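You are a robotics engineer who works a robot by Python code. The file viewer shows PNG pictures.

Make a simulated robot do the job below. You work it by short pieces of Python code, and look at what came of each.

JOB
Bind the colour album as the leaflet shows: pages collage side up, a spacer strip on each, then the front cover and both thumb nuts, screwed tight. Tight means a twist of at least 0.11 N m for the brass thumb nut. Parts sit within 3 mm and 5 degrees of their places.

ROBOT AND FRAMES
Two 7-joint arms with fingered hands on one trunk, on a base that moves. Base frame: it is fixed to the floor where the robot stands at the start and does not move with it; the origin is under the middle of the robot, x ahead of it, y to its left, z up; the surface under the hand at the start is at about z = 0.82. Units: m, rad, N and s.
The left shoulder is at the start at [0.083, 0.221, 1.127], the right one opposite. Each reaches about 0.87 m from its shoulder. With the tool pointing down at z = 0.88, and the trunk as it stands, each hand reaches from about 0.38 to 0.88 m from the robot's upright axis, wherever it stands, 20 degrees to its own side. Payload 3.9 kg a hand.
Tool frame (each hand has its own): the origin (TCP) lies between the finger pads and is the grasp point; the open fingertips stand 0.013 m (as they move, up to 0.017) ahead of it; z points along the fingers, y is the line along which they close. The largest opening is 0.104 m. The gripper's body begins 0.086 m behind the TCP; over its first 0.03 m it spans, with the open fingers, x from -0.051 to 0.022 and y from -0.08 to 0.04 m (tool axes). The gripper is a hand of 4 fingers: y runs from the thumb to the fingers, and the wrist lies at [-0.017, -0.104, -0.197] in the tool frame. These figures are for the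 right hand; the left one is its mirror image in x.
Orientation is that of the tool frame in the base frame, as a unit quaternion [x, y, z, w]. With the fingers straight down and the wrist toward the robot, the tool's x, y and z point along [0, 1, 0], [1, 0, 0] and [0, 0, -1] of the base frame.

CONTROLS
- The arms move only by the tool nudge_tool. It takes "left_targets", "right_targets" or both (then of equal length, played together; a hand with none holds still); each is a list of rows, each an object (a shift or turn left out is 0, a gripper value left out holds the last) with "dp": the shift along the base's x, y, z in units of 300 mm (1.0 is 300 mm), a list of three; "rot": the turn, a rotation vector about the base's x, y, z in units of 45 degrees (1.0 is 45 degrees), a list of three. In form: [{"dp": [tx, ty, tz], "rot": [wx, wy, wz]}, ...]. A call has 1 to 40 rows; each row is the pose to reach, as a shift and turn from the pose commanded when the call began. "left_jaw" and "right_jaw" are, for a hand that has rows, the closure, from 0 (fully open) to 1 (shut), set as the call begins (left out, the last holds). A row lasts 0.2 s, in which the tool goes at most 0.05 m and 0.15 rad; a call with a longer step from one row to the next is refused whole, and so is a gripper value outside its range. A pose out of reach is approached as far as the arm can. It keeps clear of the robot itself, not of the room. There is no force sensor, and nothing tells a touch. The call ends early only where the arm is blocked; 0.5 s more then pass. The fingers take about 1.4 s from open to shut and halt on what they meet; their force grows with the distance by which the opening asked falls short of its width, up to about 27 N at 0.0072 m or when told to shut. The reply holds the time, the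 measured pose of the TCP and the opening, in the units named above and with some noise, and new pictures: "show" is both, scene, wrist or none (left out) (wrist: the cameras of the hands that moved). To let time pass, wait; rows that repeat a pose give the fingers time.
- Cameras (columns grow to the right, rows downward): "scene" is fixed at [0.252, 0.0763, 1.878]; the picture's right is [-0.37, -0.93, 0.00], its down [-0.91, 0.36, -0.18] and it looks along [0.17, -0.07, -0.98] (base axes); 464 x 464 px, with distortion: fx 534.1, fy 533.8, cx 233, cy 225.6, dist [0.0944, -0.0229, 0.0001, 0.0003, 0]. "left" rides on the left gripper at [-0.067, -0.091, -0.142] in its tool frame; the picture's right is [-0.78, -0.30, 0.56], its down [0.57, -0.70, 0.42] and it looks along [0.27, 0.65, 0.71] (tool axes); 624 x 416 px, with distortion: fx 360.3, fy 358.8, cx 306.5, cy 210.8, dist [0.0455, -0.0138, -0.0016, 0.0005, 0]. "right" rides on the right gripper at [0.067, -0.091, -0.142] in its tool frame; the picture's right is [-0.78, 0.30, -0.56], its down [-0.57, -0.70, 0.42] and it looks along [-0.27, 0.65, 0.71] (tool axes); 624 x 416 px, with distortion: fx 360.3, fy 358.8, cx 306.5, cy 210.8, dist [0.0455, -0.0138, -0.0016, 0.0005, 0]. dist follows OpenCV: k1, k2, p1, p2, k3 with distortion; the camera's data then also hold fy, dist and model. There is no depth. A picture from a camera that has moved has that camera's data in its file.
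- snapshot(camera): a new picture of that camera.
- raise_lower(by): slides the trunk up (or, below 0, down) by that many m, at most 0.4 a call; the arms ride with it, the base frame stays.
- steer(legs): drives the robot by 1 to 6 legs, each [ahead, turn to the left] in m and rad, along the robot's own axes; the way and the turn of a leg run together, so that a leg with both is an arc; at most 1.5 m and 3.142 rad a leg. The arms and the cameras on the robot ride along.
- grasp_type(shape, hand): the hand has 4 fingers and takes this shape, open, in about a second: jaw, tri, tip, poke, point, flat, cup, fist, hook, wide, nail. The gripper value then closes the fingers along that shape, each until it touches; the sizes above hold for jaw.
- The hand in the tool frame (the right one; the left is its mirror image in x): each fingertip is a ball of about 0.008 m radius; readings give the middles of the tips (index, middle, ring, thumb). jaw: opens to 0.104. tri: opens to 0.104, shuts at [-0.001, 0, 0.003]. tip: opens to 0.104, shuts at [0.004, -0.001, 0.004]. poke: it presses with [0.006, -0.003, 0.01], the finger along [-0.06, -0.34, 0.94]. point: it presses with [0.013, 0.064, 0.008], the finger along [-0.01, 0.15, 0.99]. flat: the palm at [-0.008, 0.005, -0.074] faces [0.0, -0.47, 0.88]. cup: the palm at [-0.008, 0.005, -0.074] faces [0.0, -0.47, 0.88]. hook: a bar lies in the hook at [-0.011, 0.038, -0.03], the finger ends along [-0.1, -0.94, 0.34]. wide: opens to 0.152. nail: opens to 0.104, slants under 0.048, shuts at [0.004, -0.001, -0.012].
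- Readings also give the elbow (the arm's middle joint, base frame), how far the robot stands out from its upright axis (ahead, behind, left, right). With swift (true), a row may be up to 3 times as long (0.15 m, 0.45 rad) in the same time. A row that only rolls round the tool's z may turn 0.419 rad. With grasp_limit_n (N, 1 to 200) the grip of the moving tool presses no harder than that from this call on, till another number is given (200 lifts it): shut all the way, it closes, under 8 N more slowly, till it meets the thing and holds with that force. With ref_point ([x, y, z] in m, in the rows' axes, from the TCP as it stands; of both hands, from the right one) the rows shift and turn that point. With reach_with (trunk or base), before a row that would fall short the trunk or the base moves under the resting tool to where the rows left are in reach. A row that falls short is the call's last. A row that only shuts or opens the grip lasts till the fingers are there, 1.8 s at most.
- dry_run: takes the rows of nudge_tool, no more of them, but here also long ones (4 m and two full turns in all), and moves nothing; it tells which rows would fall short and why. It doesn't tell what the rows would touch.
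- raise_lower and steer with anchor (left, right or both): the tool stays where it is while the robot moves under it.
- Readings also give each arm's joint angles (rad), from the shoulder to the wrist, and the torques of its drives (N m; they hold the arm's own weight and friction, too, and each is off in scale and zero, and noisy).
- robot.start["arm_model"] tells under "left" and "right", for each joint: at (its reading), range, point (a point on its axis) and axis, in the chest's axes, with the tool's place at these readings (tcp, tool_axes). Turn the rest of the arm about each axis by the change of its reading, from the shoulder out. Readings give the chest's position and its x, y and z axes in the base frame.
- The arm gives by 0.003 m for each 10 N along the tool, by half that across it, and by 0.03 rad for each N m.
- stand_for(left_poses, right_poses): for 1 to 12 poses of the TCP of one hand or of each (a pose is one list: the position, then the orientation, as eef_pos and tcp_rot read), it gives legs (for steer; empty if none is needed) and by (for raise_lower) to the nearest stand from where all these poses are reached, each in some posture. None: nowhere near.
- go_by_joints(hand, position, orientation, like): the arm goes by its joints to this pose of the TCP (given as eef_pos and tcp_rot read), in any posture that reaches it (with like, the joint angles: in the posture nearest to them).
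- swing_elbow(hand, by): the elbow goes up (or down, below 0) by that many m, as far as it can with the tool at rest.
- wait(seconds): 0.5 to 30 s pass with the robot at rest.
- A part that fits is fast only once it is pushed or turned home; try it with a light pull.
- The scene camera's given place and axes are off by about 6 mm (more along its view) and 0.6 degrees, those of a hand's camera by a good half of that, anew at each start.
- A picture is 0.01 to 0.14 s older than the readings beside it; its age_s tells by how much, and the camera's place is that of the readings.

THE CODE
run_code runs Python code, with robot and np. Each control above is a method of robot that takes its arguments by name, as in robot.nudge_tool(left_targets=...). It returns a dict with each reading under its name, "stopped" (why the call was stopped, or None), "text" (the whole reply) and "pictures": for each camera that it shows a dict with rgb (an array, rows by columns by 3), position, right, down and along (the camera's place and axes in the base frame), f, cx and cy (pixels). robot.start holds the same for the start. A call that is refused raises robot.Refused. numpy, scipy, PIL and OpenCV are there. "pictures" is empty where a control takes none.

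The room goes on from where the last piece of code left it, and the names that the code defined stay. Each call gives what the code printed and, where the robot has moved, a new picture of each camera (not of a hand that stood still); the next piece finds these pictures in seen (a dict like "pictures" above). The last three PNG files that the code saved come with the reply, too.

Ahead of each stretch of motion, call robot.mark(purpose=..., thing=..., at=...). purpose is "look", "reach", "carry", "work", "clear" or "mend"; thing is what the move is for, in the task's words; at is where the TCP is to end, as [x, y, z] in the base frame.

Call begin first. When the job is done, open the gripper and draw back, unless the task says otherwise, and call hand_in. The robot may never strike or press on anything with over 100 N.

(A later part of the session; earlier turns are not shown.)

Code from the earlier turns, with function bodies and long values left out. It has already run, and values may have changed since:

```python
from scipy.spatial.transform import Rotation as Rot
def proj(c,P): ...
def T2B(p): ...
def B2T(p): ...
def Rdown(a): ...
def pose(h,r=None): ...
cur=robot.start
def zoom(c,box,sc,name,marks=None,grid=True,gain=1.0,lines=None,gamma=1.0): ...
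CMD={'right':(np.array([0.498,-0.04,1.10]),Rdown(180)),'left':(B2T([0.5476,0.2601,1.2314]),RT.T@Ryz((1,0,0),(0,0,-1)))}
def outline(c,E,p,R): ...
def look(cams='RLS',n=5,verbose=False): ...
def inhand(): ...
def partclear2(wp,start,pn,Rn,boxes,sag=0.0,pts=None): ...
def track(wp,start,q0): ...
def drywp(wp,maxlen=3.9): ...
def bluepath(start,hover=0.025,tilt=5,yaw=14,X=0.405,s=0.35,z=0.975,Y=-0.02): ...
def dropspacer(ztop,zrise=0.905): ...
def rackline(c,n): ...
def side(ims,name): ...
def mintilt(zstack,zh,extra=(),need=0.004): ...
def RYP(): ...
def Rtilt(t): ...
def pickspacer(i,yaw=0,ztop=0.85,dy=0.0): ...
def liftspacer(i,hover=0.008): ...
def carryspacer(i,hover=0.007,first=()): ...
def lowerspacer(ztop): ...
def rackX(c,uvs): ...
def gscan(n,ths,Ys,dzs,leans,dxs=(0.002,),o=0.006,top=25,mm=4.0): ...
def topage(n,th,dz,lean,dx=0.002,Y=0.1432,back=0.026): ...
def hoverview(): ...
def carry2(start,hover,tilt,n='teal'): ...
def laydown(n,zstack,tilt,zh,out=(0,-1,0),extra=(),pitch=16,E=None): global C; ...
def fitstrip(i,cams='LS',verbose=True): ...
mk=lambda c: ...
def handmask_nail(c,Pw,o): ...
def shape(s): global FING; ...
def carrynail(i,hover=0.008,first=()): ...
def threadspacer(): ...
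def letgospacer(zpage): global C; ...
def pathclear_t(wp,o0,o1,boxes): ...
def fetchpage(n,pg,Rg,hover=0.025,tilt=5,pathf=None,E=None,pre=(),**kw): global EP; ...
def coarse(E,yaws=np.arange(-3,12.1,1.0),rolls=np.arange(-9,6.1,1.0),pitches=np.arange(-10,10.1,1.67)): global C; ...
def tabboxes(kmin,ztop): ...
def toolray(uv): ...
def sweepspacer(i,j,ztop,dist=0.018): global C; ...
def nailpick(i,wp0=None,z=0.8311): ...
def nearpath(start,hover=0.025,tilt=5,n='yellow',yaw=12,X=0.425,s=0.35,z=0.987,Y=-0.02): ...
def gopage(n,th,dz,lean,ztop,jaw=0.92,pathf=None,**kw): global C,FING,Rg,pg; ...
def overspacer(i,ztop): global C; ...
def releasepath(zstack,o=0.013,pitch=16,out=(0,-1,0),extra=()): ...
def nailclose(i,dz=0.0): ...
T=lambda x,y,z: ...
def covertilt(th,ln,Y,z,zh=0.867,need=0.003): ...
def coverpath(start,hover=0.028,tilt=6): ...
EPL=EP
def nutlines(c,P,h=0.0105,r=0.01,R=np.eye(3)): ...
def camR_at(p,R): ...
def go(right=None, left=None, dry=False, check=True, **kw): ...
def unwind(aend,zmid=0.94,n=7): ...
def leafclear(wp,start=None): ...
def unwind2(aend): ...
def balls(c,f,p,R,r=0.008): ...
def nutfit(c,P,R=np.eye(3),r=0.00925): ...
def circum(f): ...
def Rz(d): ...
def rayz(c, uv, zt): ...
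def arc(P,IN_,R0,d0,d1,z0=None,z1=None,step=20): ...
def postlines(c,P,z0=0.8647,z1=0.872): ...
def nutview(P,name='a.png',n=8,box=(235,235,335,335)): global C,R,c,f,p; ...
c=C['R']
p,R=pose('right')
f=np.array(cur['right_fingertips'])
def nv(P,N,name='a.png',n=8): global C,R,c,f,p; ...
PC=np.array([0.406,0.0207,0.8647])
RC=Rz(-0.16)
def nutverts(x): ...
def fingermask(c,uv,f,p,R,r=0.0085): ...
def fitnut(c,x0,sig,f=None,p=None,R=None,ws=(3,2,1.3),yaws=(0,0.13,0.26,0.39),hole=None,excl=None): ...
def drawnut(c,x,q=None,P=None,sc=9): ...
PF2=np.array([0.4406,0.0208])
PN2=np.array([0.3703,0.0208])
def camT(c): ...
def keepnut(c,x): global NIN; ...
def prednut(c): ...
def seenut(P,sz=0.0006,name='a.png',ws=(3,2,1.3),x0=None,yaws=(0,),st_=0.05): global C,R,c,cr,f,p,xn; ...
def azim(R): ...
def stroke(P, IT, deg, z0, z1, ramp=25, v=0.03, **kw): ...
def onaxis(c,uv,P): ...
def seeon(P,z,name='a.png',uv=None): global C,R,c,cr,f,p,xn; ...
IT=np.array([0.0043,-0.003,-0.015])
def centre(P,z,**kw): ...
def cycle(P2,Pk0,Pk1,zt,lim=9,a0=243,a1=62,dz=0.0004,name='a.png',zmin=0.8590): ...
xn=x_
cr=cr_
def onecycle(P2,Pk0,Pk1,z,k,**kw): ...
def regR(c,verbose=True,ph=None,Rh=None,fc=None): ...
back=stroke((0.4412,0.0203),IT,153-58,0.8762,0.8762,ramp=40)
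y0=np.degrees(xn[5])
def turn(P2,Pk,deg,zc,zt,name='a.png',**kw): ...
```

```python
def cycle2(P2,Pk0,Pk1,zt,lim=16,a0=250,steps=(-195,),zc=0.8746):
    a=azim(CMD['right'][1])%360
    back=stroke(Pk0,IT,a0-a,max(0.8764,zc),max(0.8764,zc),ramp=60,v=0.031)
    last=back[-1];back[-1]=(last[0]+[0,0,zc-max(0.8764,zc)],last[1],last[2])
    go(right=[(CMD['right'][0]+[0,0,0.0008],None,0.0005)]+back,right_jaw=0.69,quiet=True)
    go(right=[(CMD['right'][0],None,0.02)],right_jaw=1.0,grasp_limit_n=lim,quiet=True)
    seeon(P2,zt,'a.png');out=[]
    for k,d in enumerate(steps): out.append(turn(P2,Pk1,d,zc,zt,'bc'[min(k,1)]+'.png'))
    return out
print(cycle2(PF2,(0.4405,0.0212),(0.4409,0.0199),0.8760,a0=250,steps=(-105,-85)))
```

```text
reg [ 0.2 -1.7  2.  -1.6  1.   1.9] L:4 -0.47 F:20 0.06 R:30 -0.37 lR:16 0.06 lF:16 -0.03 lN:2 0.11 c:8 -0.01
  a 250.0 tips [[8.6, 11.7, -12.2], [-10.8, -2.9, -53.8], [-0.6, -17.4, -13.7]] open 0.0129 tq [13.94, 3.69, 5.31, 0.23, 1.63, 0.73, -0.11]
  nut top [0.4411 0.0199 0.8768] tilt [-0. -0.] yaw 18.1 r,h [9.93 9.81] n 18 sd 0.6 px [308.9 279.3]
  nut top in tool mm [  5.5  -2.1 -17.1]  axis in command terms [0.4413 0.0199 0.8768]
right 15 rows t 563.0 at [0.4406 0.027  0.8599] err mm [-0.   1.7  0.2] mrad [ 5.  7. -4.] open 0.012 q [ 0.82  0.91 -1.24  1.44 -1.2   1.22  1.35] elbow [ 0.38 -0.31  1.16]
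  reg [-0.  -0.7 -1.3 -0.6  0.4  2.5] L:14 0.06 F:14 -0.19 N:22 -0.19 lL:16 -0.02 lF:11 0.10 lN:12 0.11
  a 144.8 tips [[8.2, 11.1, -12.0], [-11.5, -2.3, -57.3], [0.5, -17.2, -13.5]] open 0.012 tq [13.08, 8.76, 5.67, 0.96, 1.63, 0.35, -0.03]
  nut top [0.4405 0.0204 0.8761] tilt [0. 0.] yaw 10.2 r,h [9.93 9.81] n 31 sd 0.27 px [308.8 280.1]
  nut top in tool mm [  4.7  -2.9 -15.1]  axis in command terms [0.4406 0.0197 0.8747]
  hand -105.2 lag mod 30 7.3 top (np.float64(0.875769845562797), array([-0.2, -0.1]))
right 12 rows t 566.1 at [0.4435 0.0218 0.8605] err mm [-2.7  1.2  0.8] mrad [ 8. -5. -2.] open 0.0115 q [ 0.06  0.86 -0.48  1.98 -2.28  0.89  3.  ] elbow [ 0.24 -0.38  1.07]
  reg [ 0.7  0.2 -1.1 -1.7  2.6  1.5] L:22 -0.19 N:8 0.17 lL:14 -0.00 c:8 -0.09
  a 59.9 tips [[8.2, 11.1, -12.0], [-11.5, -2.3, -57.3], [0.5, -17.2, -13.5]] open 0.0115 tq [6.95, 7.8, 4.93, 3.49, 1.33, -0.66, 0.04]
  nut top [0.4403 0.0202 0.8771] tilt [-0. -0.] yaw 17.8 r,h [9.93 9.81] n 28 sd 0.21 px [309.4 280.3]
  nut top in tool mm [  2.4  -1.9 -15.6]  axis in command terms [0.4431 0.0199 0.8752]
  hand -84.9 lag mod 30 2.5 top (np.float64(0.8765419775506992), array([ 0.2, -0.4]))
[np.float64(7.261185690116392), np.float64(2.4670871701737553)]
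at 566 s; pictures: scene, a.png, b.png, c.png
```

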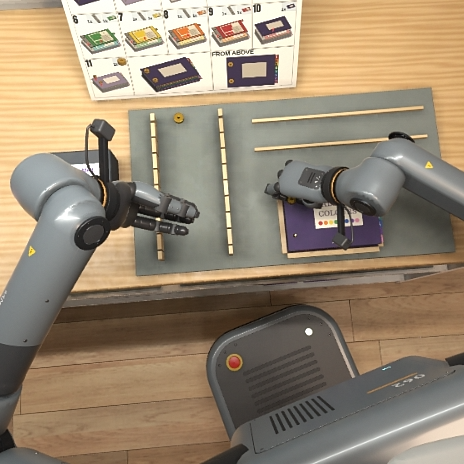

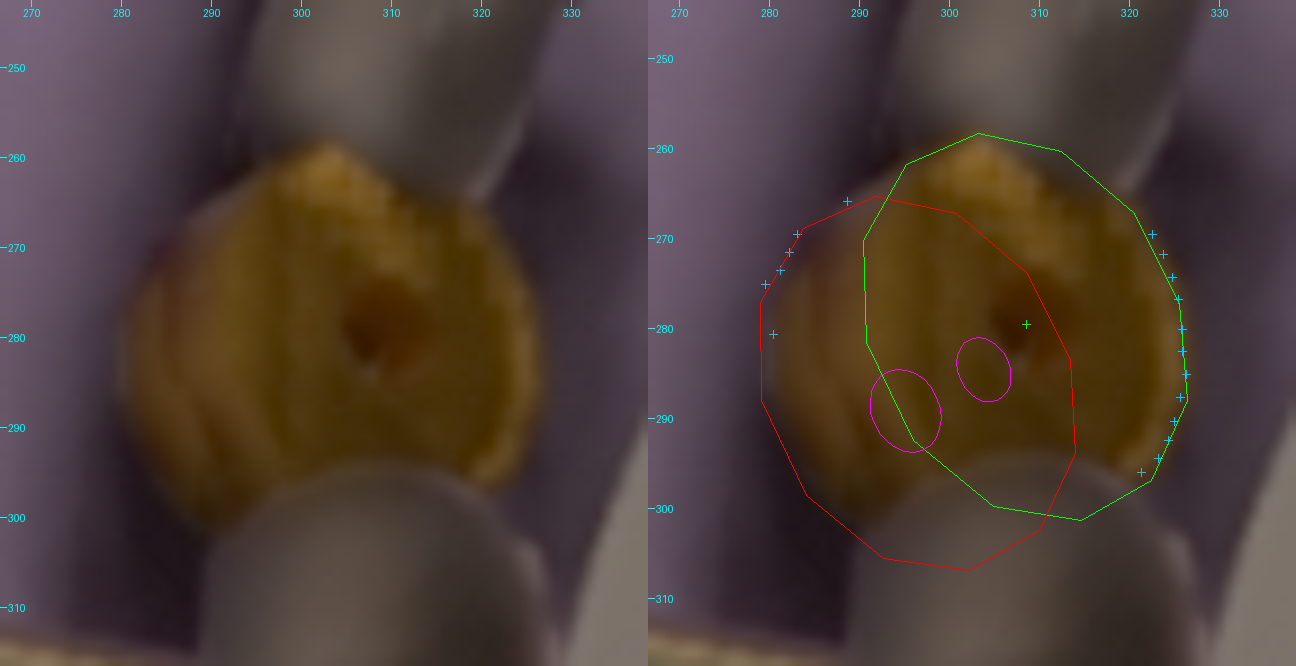

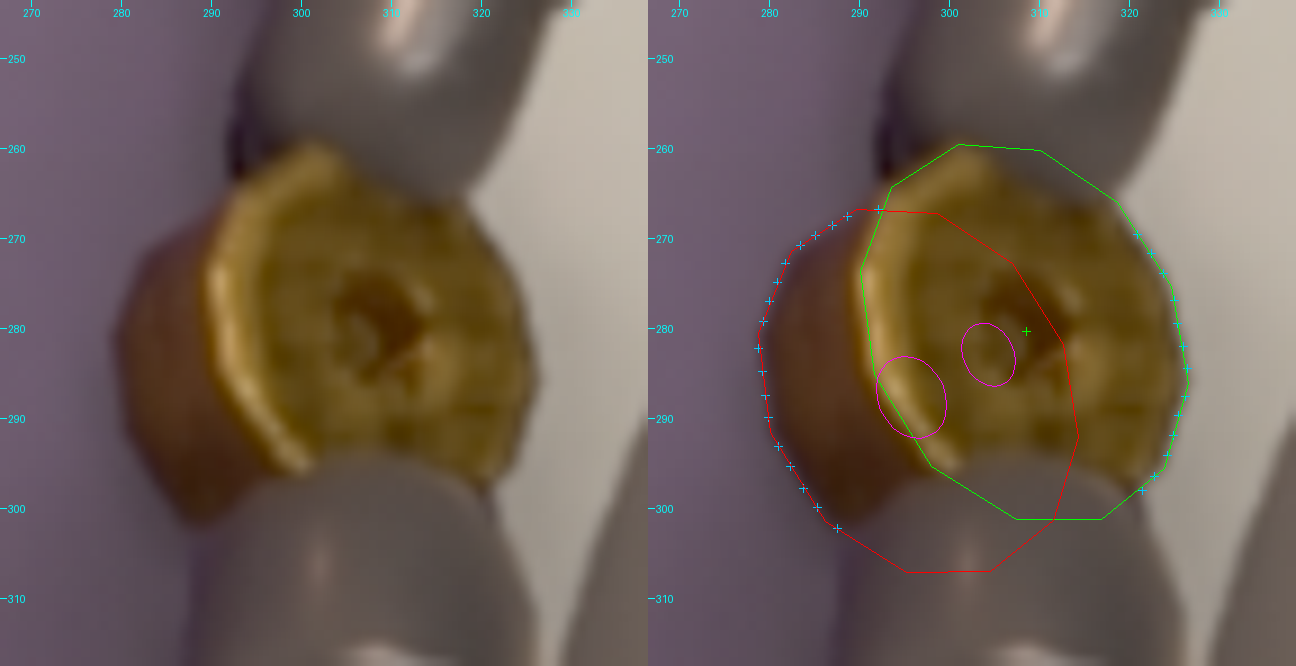

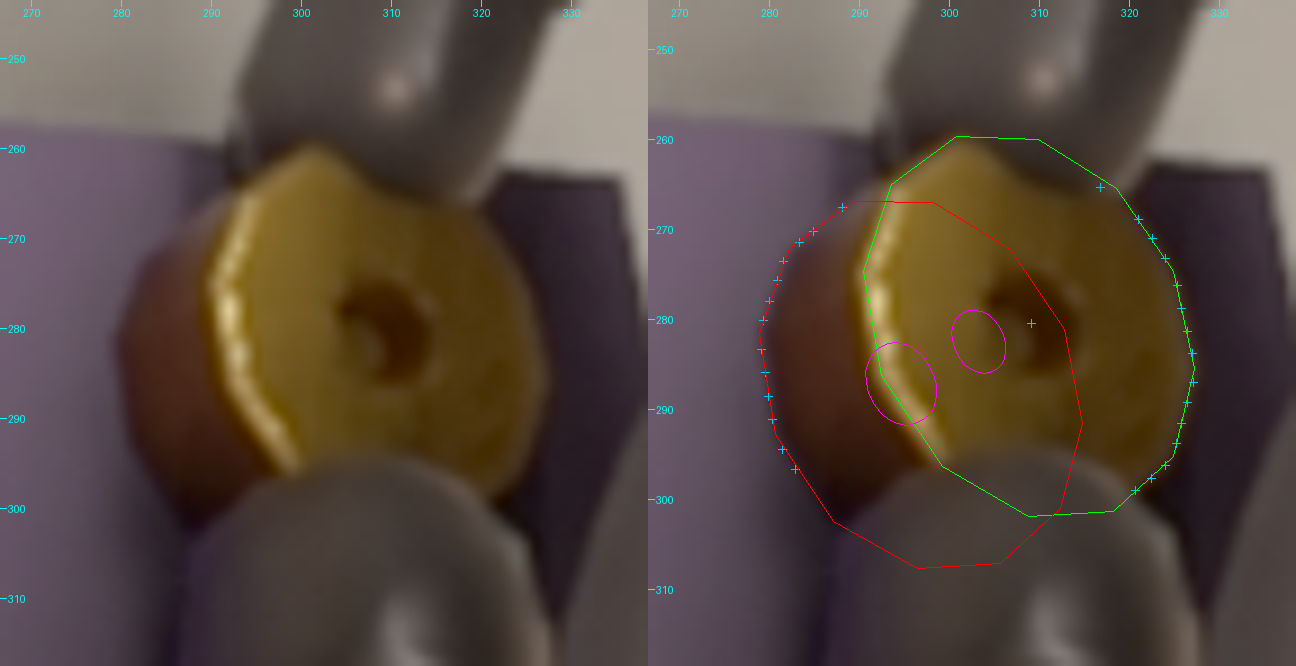

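```python
print(cycle2(PF2,(0.4405,0.0212),(0.4409,0.0199),0.8757,a0=250,steps=(-105,-80)))
```

```text
reg [ 0.1 -2.2  0.6  0.1  1.   2.1] F:20 0.07 R:29 -0.50 lR:16 0.10 lF:16 -0.01 c:8 0.01
  a 250.0 tips [[8.1, 11.5, -12.5], [-11.7, -3.8, -50.4], [-0.5, -16.3, -14.2]] open 0.014 tq [14.97, 5.18, 5.69, -0.18, 1.5, 0.72, -0.06]
  nut top [0.4408 0.0201 0.8761] tilt [-0.  0.] yaw 23.3 r,h [9.93 9.81] n 19 sd 0.4 px [310.1 279.2]
  nut top in tool mm [  3.4  -3.4 -15.5]  axis in command terms [0.4397 0.0219 0.8751]
right 15 rows t 577.8 at [0.4395 0.0256 0.8597] err mm [-1.2  0.3  0. ] mrad [ 1. -1. -4.] open 0.0131 q [ 0.8   0.91 -1.22  1.45 -1.22  1.22  1.35] elbow [ 0.38 -0.31  1.16]
  reg [-0.9  0.  -2.1 -1.4  0.6  3.4] L:13 0.18 F:14 -0.16 N:22 -0.12 lL:16 -0.01 lF:11 0.04 lN:12 0.07
  a 144.8 tips [[8.1, 11.5, -12.5], [-10.9, -2.3, -56.6], [-0.3, -17.1, -13.9]] open 0.0131 tq [12.56, 9.39, 6.32, 1.03, 1.4, 0.15, -0.05]
  nut top [0.4405 0.0204 0.8759] tilt [-0.  0.] yaw 9.9 r,h [9.93 9.81] n 31 sd 0.09 px [310.6 280.5]
  nut top in tool mm [  2.4  -1.9 -15.3]  axis in command terms [0.4411 0.0221 0.8749]
  hand -105.2 lag mod 30 1.8 top (np.float64(0.8754762414238165), array([-0.2, -0.1]))
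right 12 rows t 580.7 at [0.447  0.0242 0.8599] err mm [0.8 3.1 0.2] mrad [10. -7. -2.] open 0.0067 q [ 0.22  1.01 -0.67  1.95 -2.14  0.76  3.  ] elbow [ 0.28 -0.39  1.11]
  reg [ 0.7  1.1 -0.5 -2.3  3.3  0.7] L:22 -0.38 N:6 0.23 lL:16 0.04 c:8 -0.11
  a 64.9 tips [[7.5, 8.5, -13.3], [-10.9, -2.3, -56.6], [-1.8, -13.2, -13.3]] open 0.0067 tq [6.52, 9.16, 4.69, 2.99, 1.47, 0.14, 0.01]
  nut top [0.4402 0.0209 0.8763] tilt [0. 0.] yaw 6.6 r,h [9.93 9.81] n 23 sd 0.29 px [302.1 283.1]
  nut top in tool mm [  5.8  -4.5 -16.3]  axis in command terms [0.4389 0.0192 0.8759]
  hand -79.9 lag mod 30 16.5 top (np.float64(0.8758653087079857), array([-0.1,  0.3]))
[np.float64(1.8432080916363134), np.float64(16.543134651635015)]
at 581 s; pictures: scene, right, a.png, b.png, c.png
```

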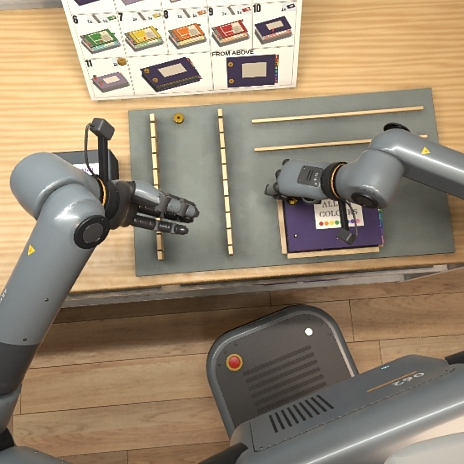

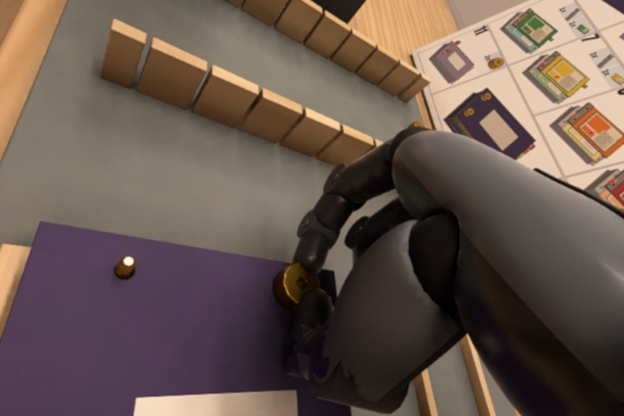

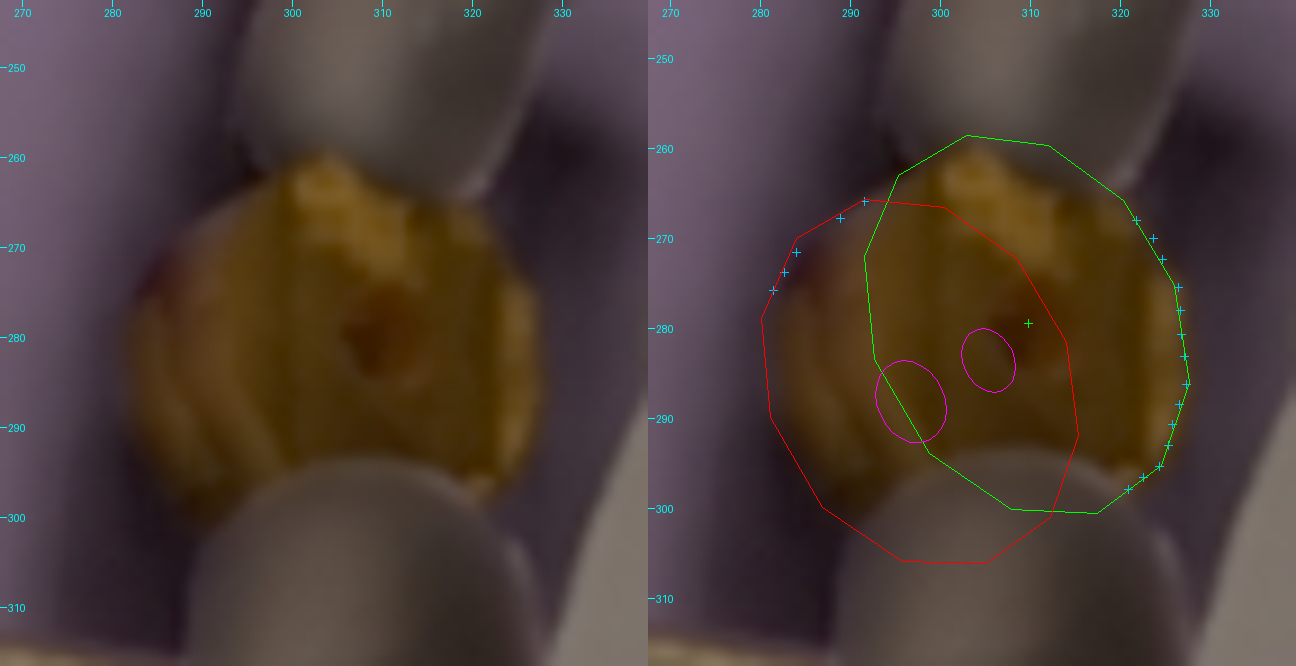

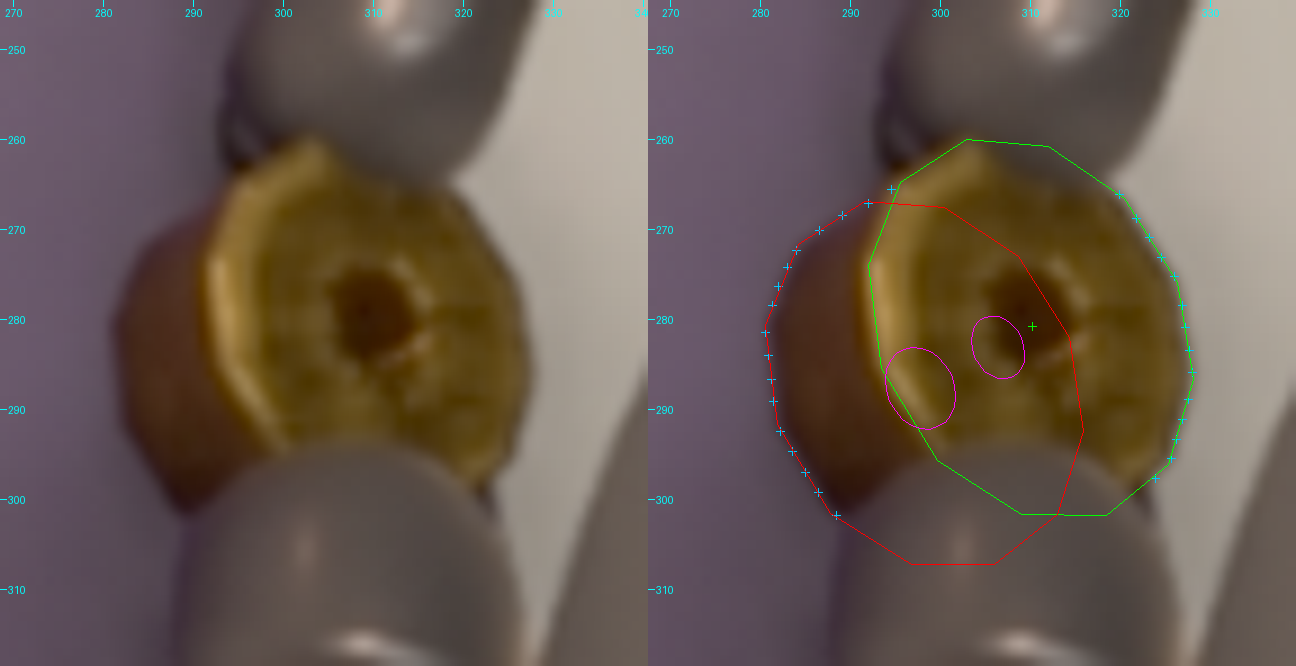

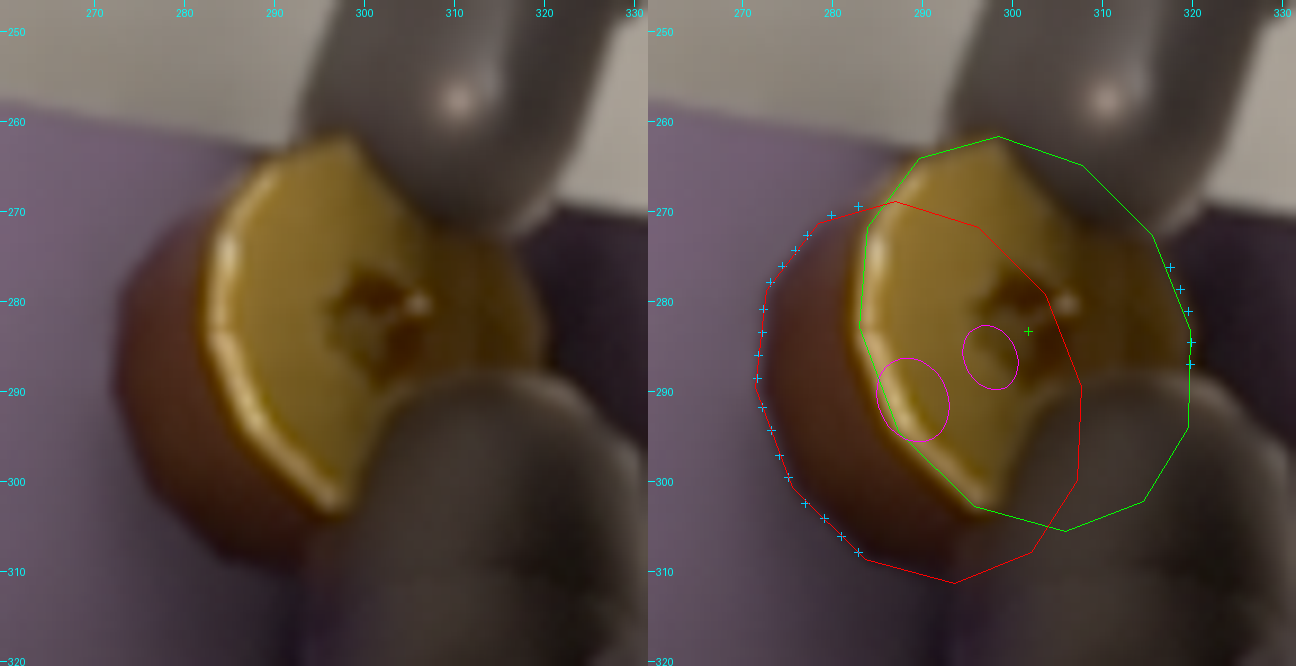

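```python
p0,R0=CMD['right']
ITT=np.array([-0.0012,0.0005,0.0015])
Rt=Rdown(195); Rt=Rot.from_rotvec(Rt[:,0]*np.radians(-1.5)).as_matrix()@Rt
Pk=np.array([0.4408,0.0205])
def over(P,R_,z): t=np.array([P[0],P[1],0])-R_@ITT; t[2]=z; return t
robot.mark(purpose='work',thing='first thumb nut: tighten with three fingers',at=[float(x) for x in T2B(over(Pk,Rt,0.877))])
wp=[(p0+[0,0,0.0008],None,0.0005),(p0+[0,0,0.016],Rz(15)@R0,0.03),(over(Pk,Rdown(130),0.897),Rdown(130),0.031),(over(Pk,Rt,0.901),Rt,0.031)]
go(right=wp,right_jaw=0.69)
shape('tri')
go(right=[(over(Pk,Rt,0.895),Rt,0.002),(over(Pk,Rt,0.8785),Rt,0.005)],right_jaw=0.70,hold=1)
it=seeon(PF2,0.8752);print(onaxis(cr,proj(cr,T2B(xn[None,:3]))[0],PF2),'hand z by camera',p[2]+(B2T(cr['position'])-B2T(c['position']))[2])
```

```text
right 20 rows t 586.3 at [0.4399 0.0201 0.901 ] err mm [-1.7  0.6  0. ] mrad [ 1.  1. -0.] open 0.0332 q [ 0.93  0.7  -1.15  1.32 -1.47  1.81  0.81] elbow [ 0.41 -0.24  1.16]
right 9 rows t 591.0 at [0.4416 0.0216 0.8782] err mm [ 0.   2.1 -0.3] mrad [ 2. -0. -2.] open 0.033 q [ 0.92  0.68 -1.17  1.27 -1.49  1.77  0.78] elbow [ 0.4  -0.24  1.15]
  reg [ 0.7  0.4 -0.9 -1.8 -0.8  2.4] F:28 -0.28 N:24 0.21 R:29 -0.03 lL:16 0.04 lR:8 1.80 lF:16 0.04 lN:16 -0.08 c:5 -0.26
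  a 194.9 tips [[8.8, 24.5, 3.9], [-11.1, 23.0, 4.6], [0.2, -23.9, 1.5]] open 0.033 tq [14.14, 6.54, 5.65, 1.25, 1.57, 0.69, 0.0]
  nut top [0.4411 0.0213 0.8766] tilt [ 0. -0.] yaw 6.9 r,h [9.93 9.81] n 51 sd 0.34 px [298.1 288.7]
  nut top in tool mm [0.6 1.2 2.5]  axis in command terms [0.4406 0.0185 0.8761]
(np.float64(0.8762642884994629), array([0.2, 0.6])) hand z by camera 0.8790170713550721
at 591 s; pictures: scene, right, a.png
```

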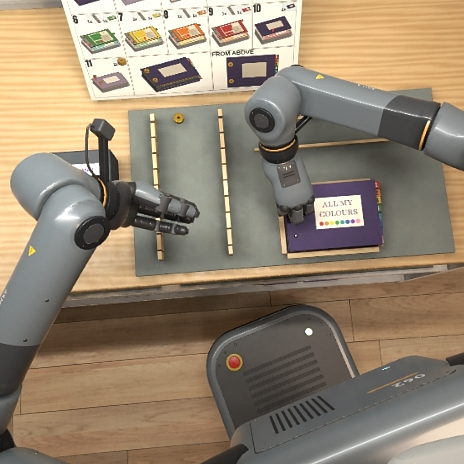

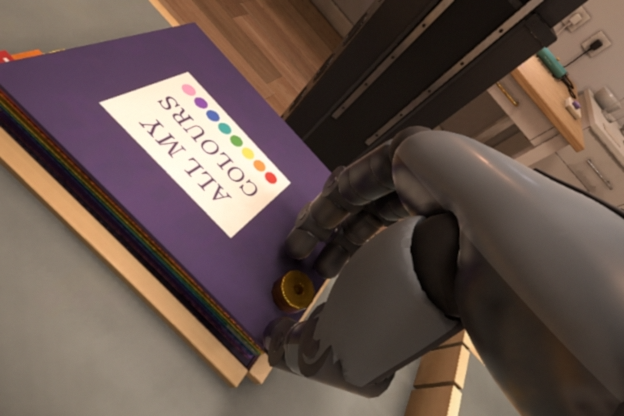

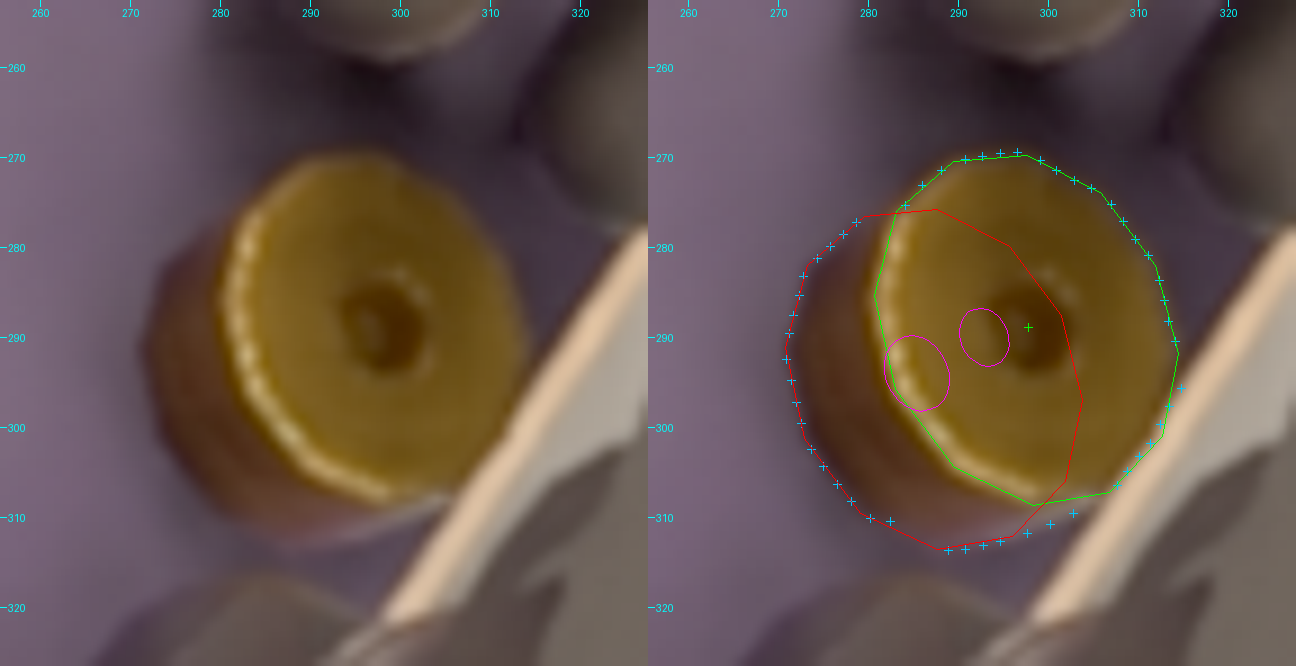

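```python
Pk=np.array([0.4410,0.0190])
go(right=[(over(Pk,Rt,0.8752),Rt,0.003)],quiet=True)
go(right=[(over(Pk,Rt,0.8745),Rt,0.002)],right_jaw=1.0,grasp_limit_n=200,hold=3)
it=seeon(PF2,0.8755);print(circum(f),'hand z by camera',p[2]+(B2T(cr['position'])-B2T(c['position']))[2])
```

```text
right 5 rows t 594.8 at [0.4424 0.0171 0.8766] err mm [ 0.6 -0.9  2.1] mrad [-2. -4. -3.] open 0.0039 q [ 0.91  0.68 -1.17  1.27 -1.5   1.77  0.77] elbow [ 0.4  -0.24  1.15]
  reg [-1.2  0.5 -1.8 -0.  -2.1 -0.6] F:29 -0.18 N:23 0.20 R:30 -0.03 lL:16 0.03 lR:8 1.80 lF:16 0.12 lN:16 -0.04 c:5 0.38
  a 194.8 tips [[7.7, 1.7, 1.1], [-11.1, 12.2, 5.1], [2.6, -6.3, -0.2]] open 0.0039 tq [13.01, 2.92, 5.0, 1.73, 2.23, -0.47, -0.23]
  nut top [0.4408 0.0209 0.871 ] tilt [ 0. -0.] yaw 1.0 r,h [9.93 9.81] n 8 sd 0.48 px [304.1 293.6]
  nut top in tool mm [-5.2  2.3  6. ]  axis in command terms [0.4382 0.0223 0.8685]
(array([-3.7,  3.3]), np.float64(11.5)) hand z by camera 0.8769651044648348
at 595 s; pictures: scene, right, a.png
```

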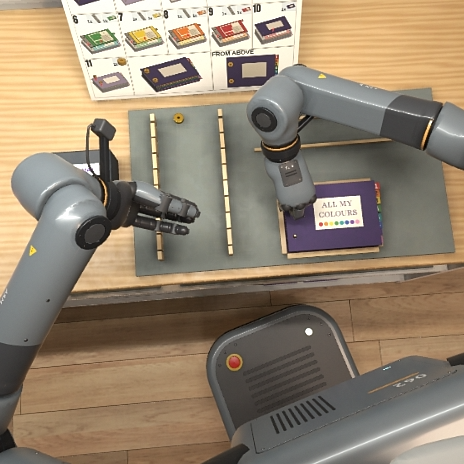

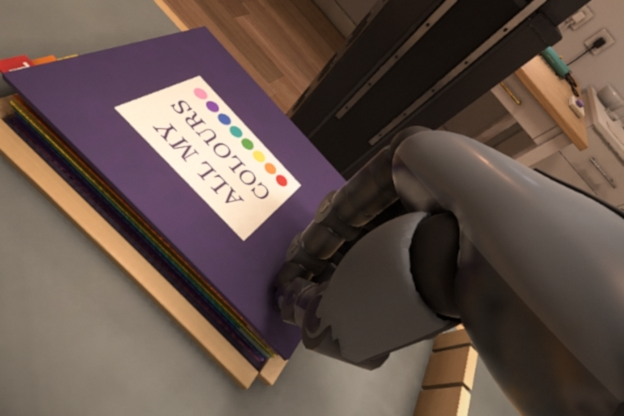

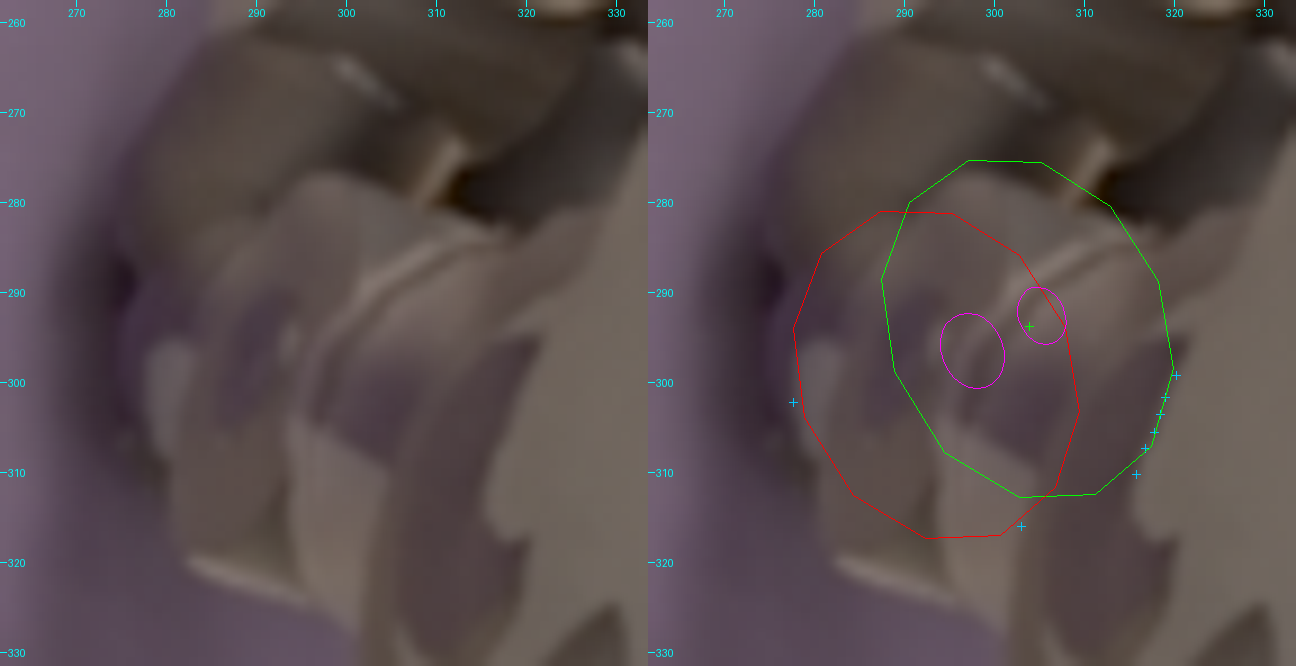

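```python
Pa=np.array([0.4410,0.0195]); pc,Rc=CMD['right']; ITa=Rc.T@(np.array([*Pa,0.8735])-pc); print(ITa)
for d in (-20,-20):
    r=go(right=stroke(Pa,ITa,d,0.8730,0.8730,ramp=20,v=0.02))
    print(np.round(np.array(cur['right_fingertips'])[[0,1,3]]*1e3,1).tolist(),cur['right_joint torques'])
C=look('R'); side([zoom(C['R'],(255,245,345,335),8,None,gamma=0.6)],'b.png')
go(right=[(CMD['right'][0]+[0,0,0.003],None,0.001)],right_jaw=0.70,hold=1)
it=seeon(PF2,0.8752);print(onaxis(cr,proj(cr,T2B(xn[None,:3]))[0],PF2))
```

```text
[-0.0017  0.0004  0.001 ]
right 5 rows t 596.4 at [0.4421 0.0147 0.879 ] err mm [ 0.8 -3.1  5. ] mrad [-5. -1.  3.] open 0.0 q [ 0.83  0.75 -1.09  1.32 -1.42  1.65  1.02] elbow [ 0.39 -0.27  1.15]
[[6.0, -3.0, 0.2], [-11.8, 14.0, 7.2], [-2.4, -2.7, -0.6]] [11.25, 1.9, 3.92, 1.47, 1.44, -1.57, -0.23]
right 5 rows t 597.9 at [0.4459 0.022  0.8786] err mm [5.2 4.2 4.6] mrad [ 4. -5. -2.] open 0.0 q [ 0.72  0.83 -1.01  1.42 -1.37  1.46  1.27] elbow [ 0.37 -0.3   1.14]
[[6.0, -8.6, -2.8], [-11.6, 0.4, 2.3], [-2.9, 3.7, -2.8]] [7.88, 4.58, 2.39, 1.93, 1.81, 1.21, 0.11]
right 6 rows t 600.4 at [0.4402 0.0194 0.8772] err mm [-0.4  1.6  0.2] mrad [ 5.  1. -0.] open 0.0336 q [ 0.72  0.83 -1.01  1.42 -1.37  1.47  1.27] elbow [ 0.37 -0.3   1.14]
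  reg [-0.5  2.6 -1.8 -0.5  1.   0.3] L:9 0.70 F:16 -0.05 N:27 0.40 lL:16 -0.04 lN:16 -0.10
  a 155.0 tips [[9.3, 23.7, 4.0], [-11.6, 24.7, 4.2], [-0.1, -28.9, 3.0]] open 0.0336 tq [12.87, 7.99, 5.88, 1.07, 1.81, 0.43, -0.08]
  nut top [0.4397 0.0205 0.8748] tilt [-0. -0.] yaw 27.9 r,h [9.93 9.81] n 49 sd 0.33 px [299.9 283.4]
  nut top in tool mm [-0.3  4.   2.3]  axis in command terms [0.4371 0.0198 0.8748]
(np.float64(0.8750734647544267), array([-0.8, -0.5]))
at 600 s; pictures: scene, right, b.png, a.png
```

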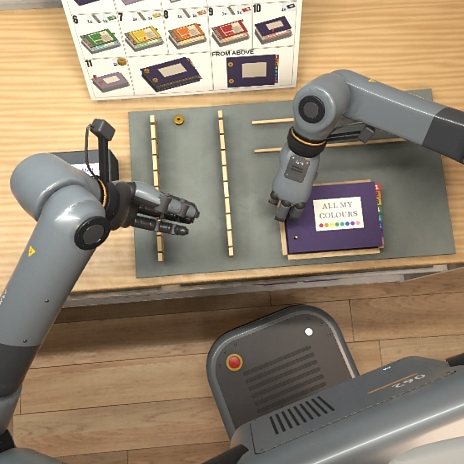

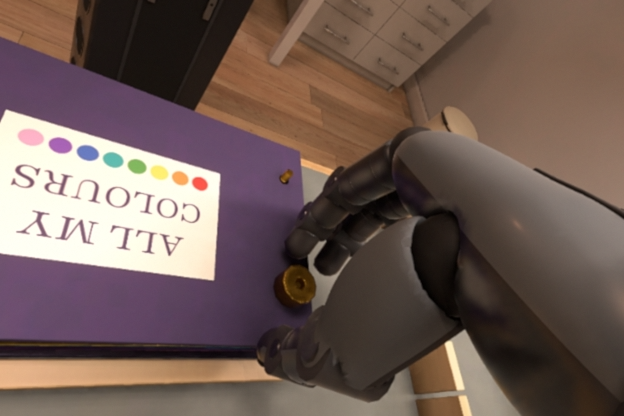

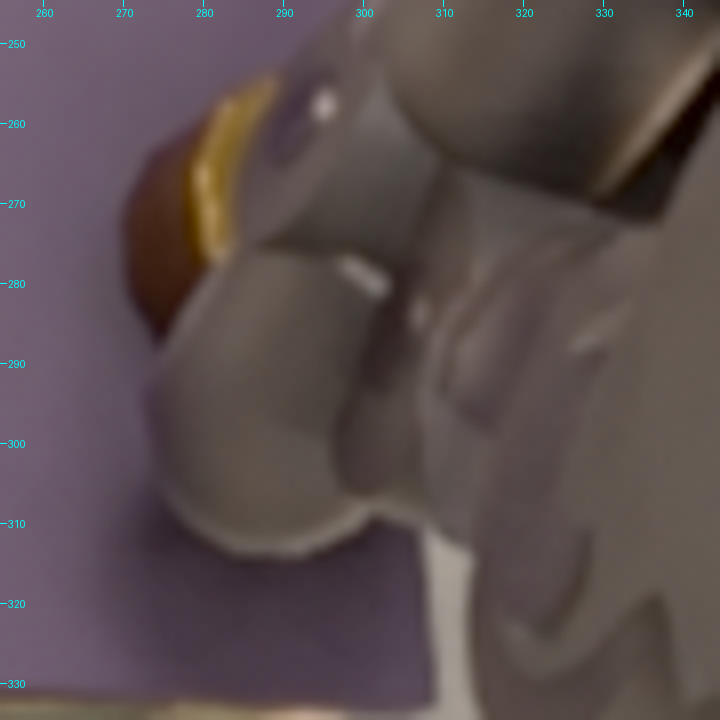

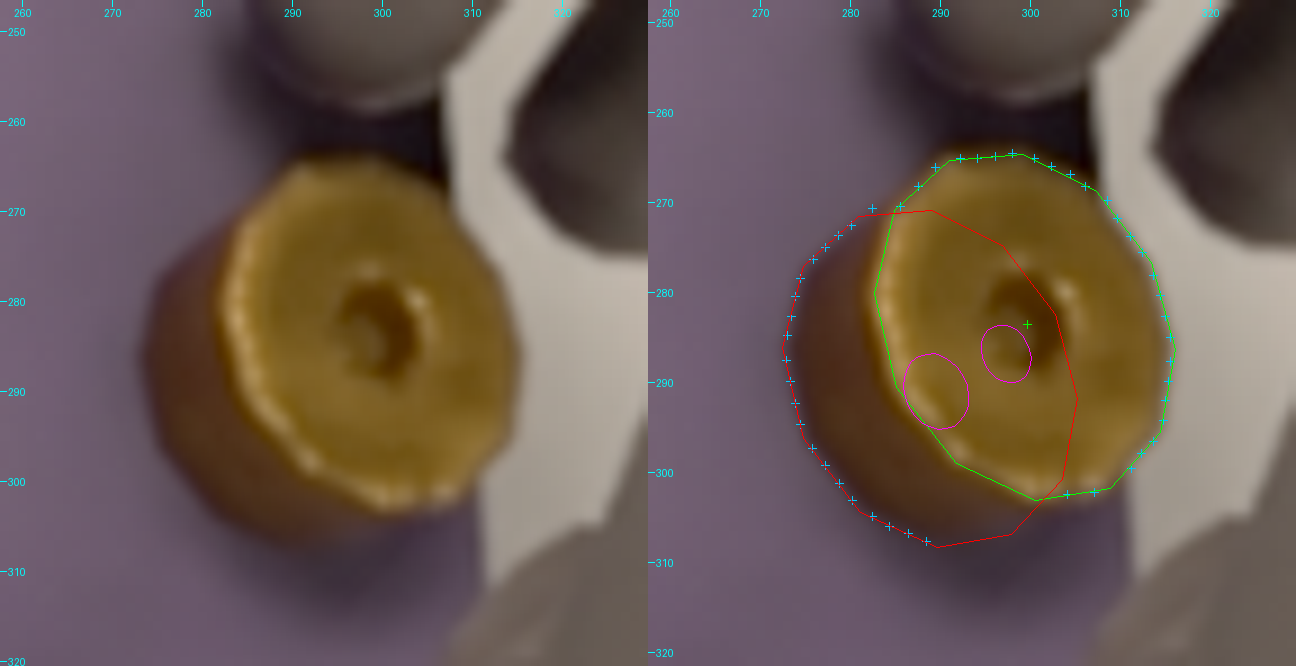

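```python
C=look('RLS',n=8,verbose=True)
zoom(C['S'],(265,165,400,270),9,'a.png',gamma=0.7,lines=outline(C['S'],EPL,PC,RC))
zoom(C['L'],(330,130,624,416),4,'b.png',gamma=0.7,lines=outline(C['L'],EPL,PC,RC))
zoom(regR(C['R']),(0,90,420,416),3.3,'c.png',gamma=0.7,lines=postlines(regR(C['R'],False),PN2))
```

```text
trackL edges 90 of 224 med 0.12 post px change [0.04 0.15]
  reg [-0.5  2.6 -1.7 -0.5  0.9  0.3] L:10 0.73 F:17 -0.04 N:27 0.40 lL:16 -0.03 lN:16 -0.10
at 600 s; pictures: a.png, b.png, c.png
```

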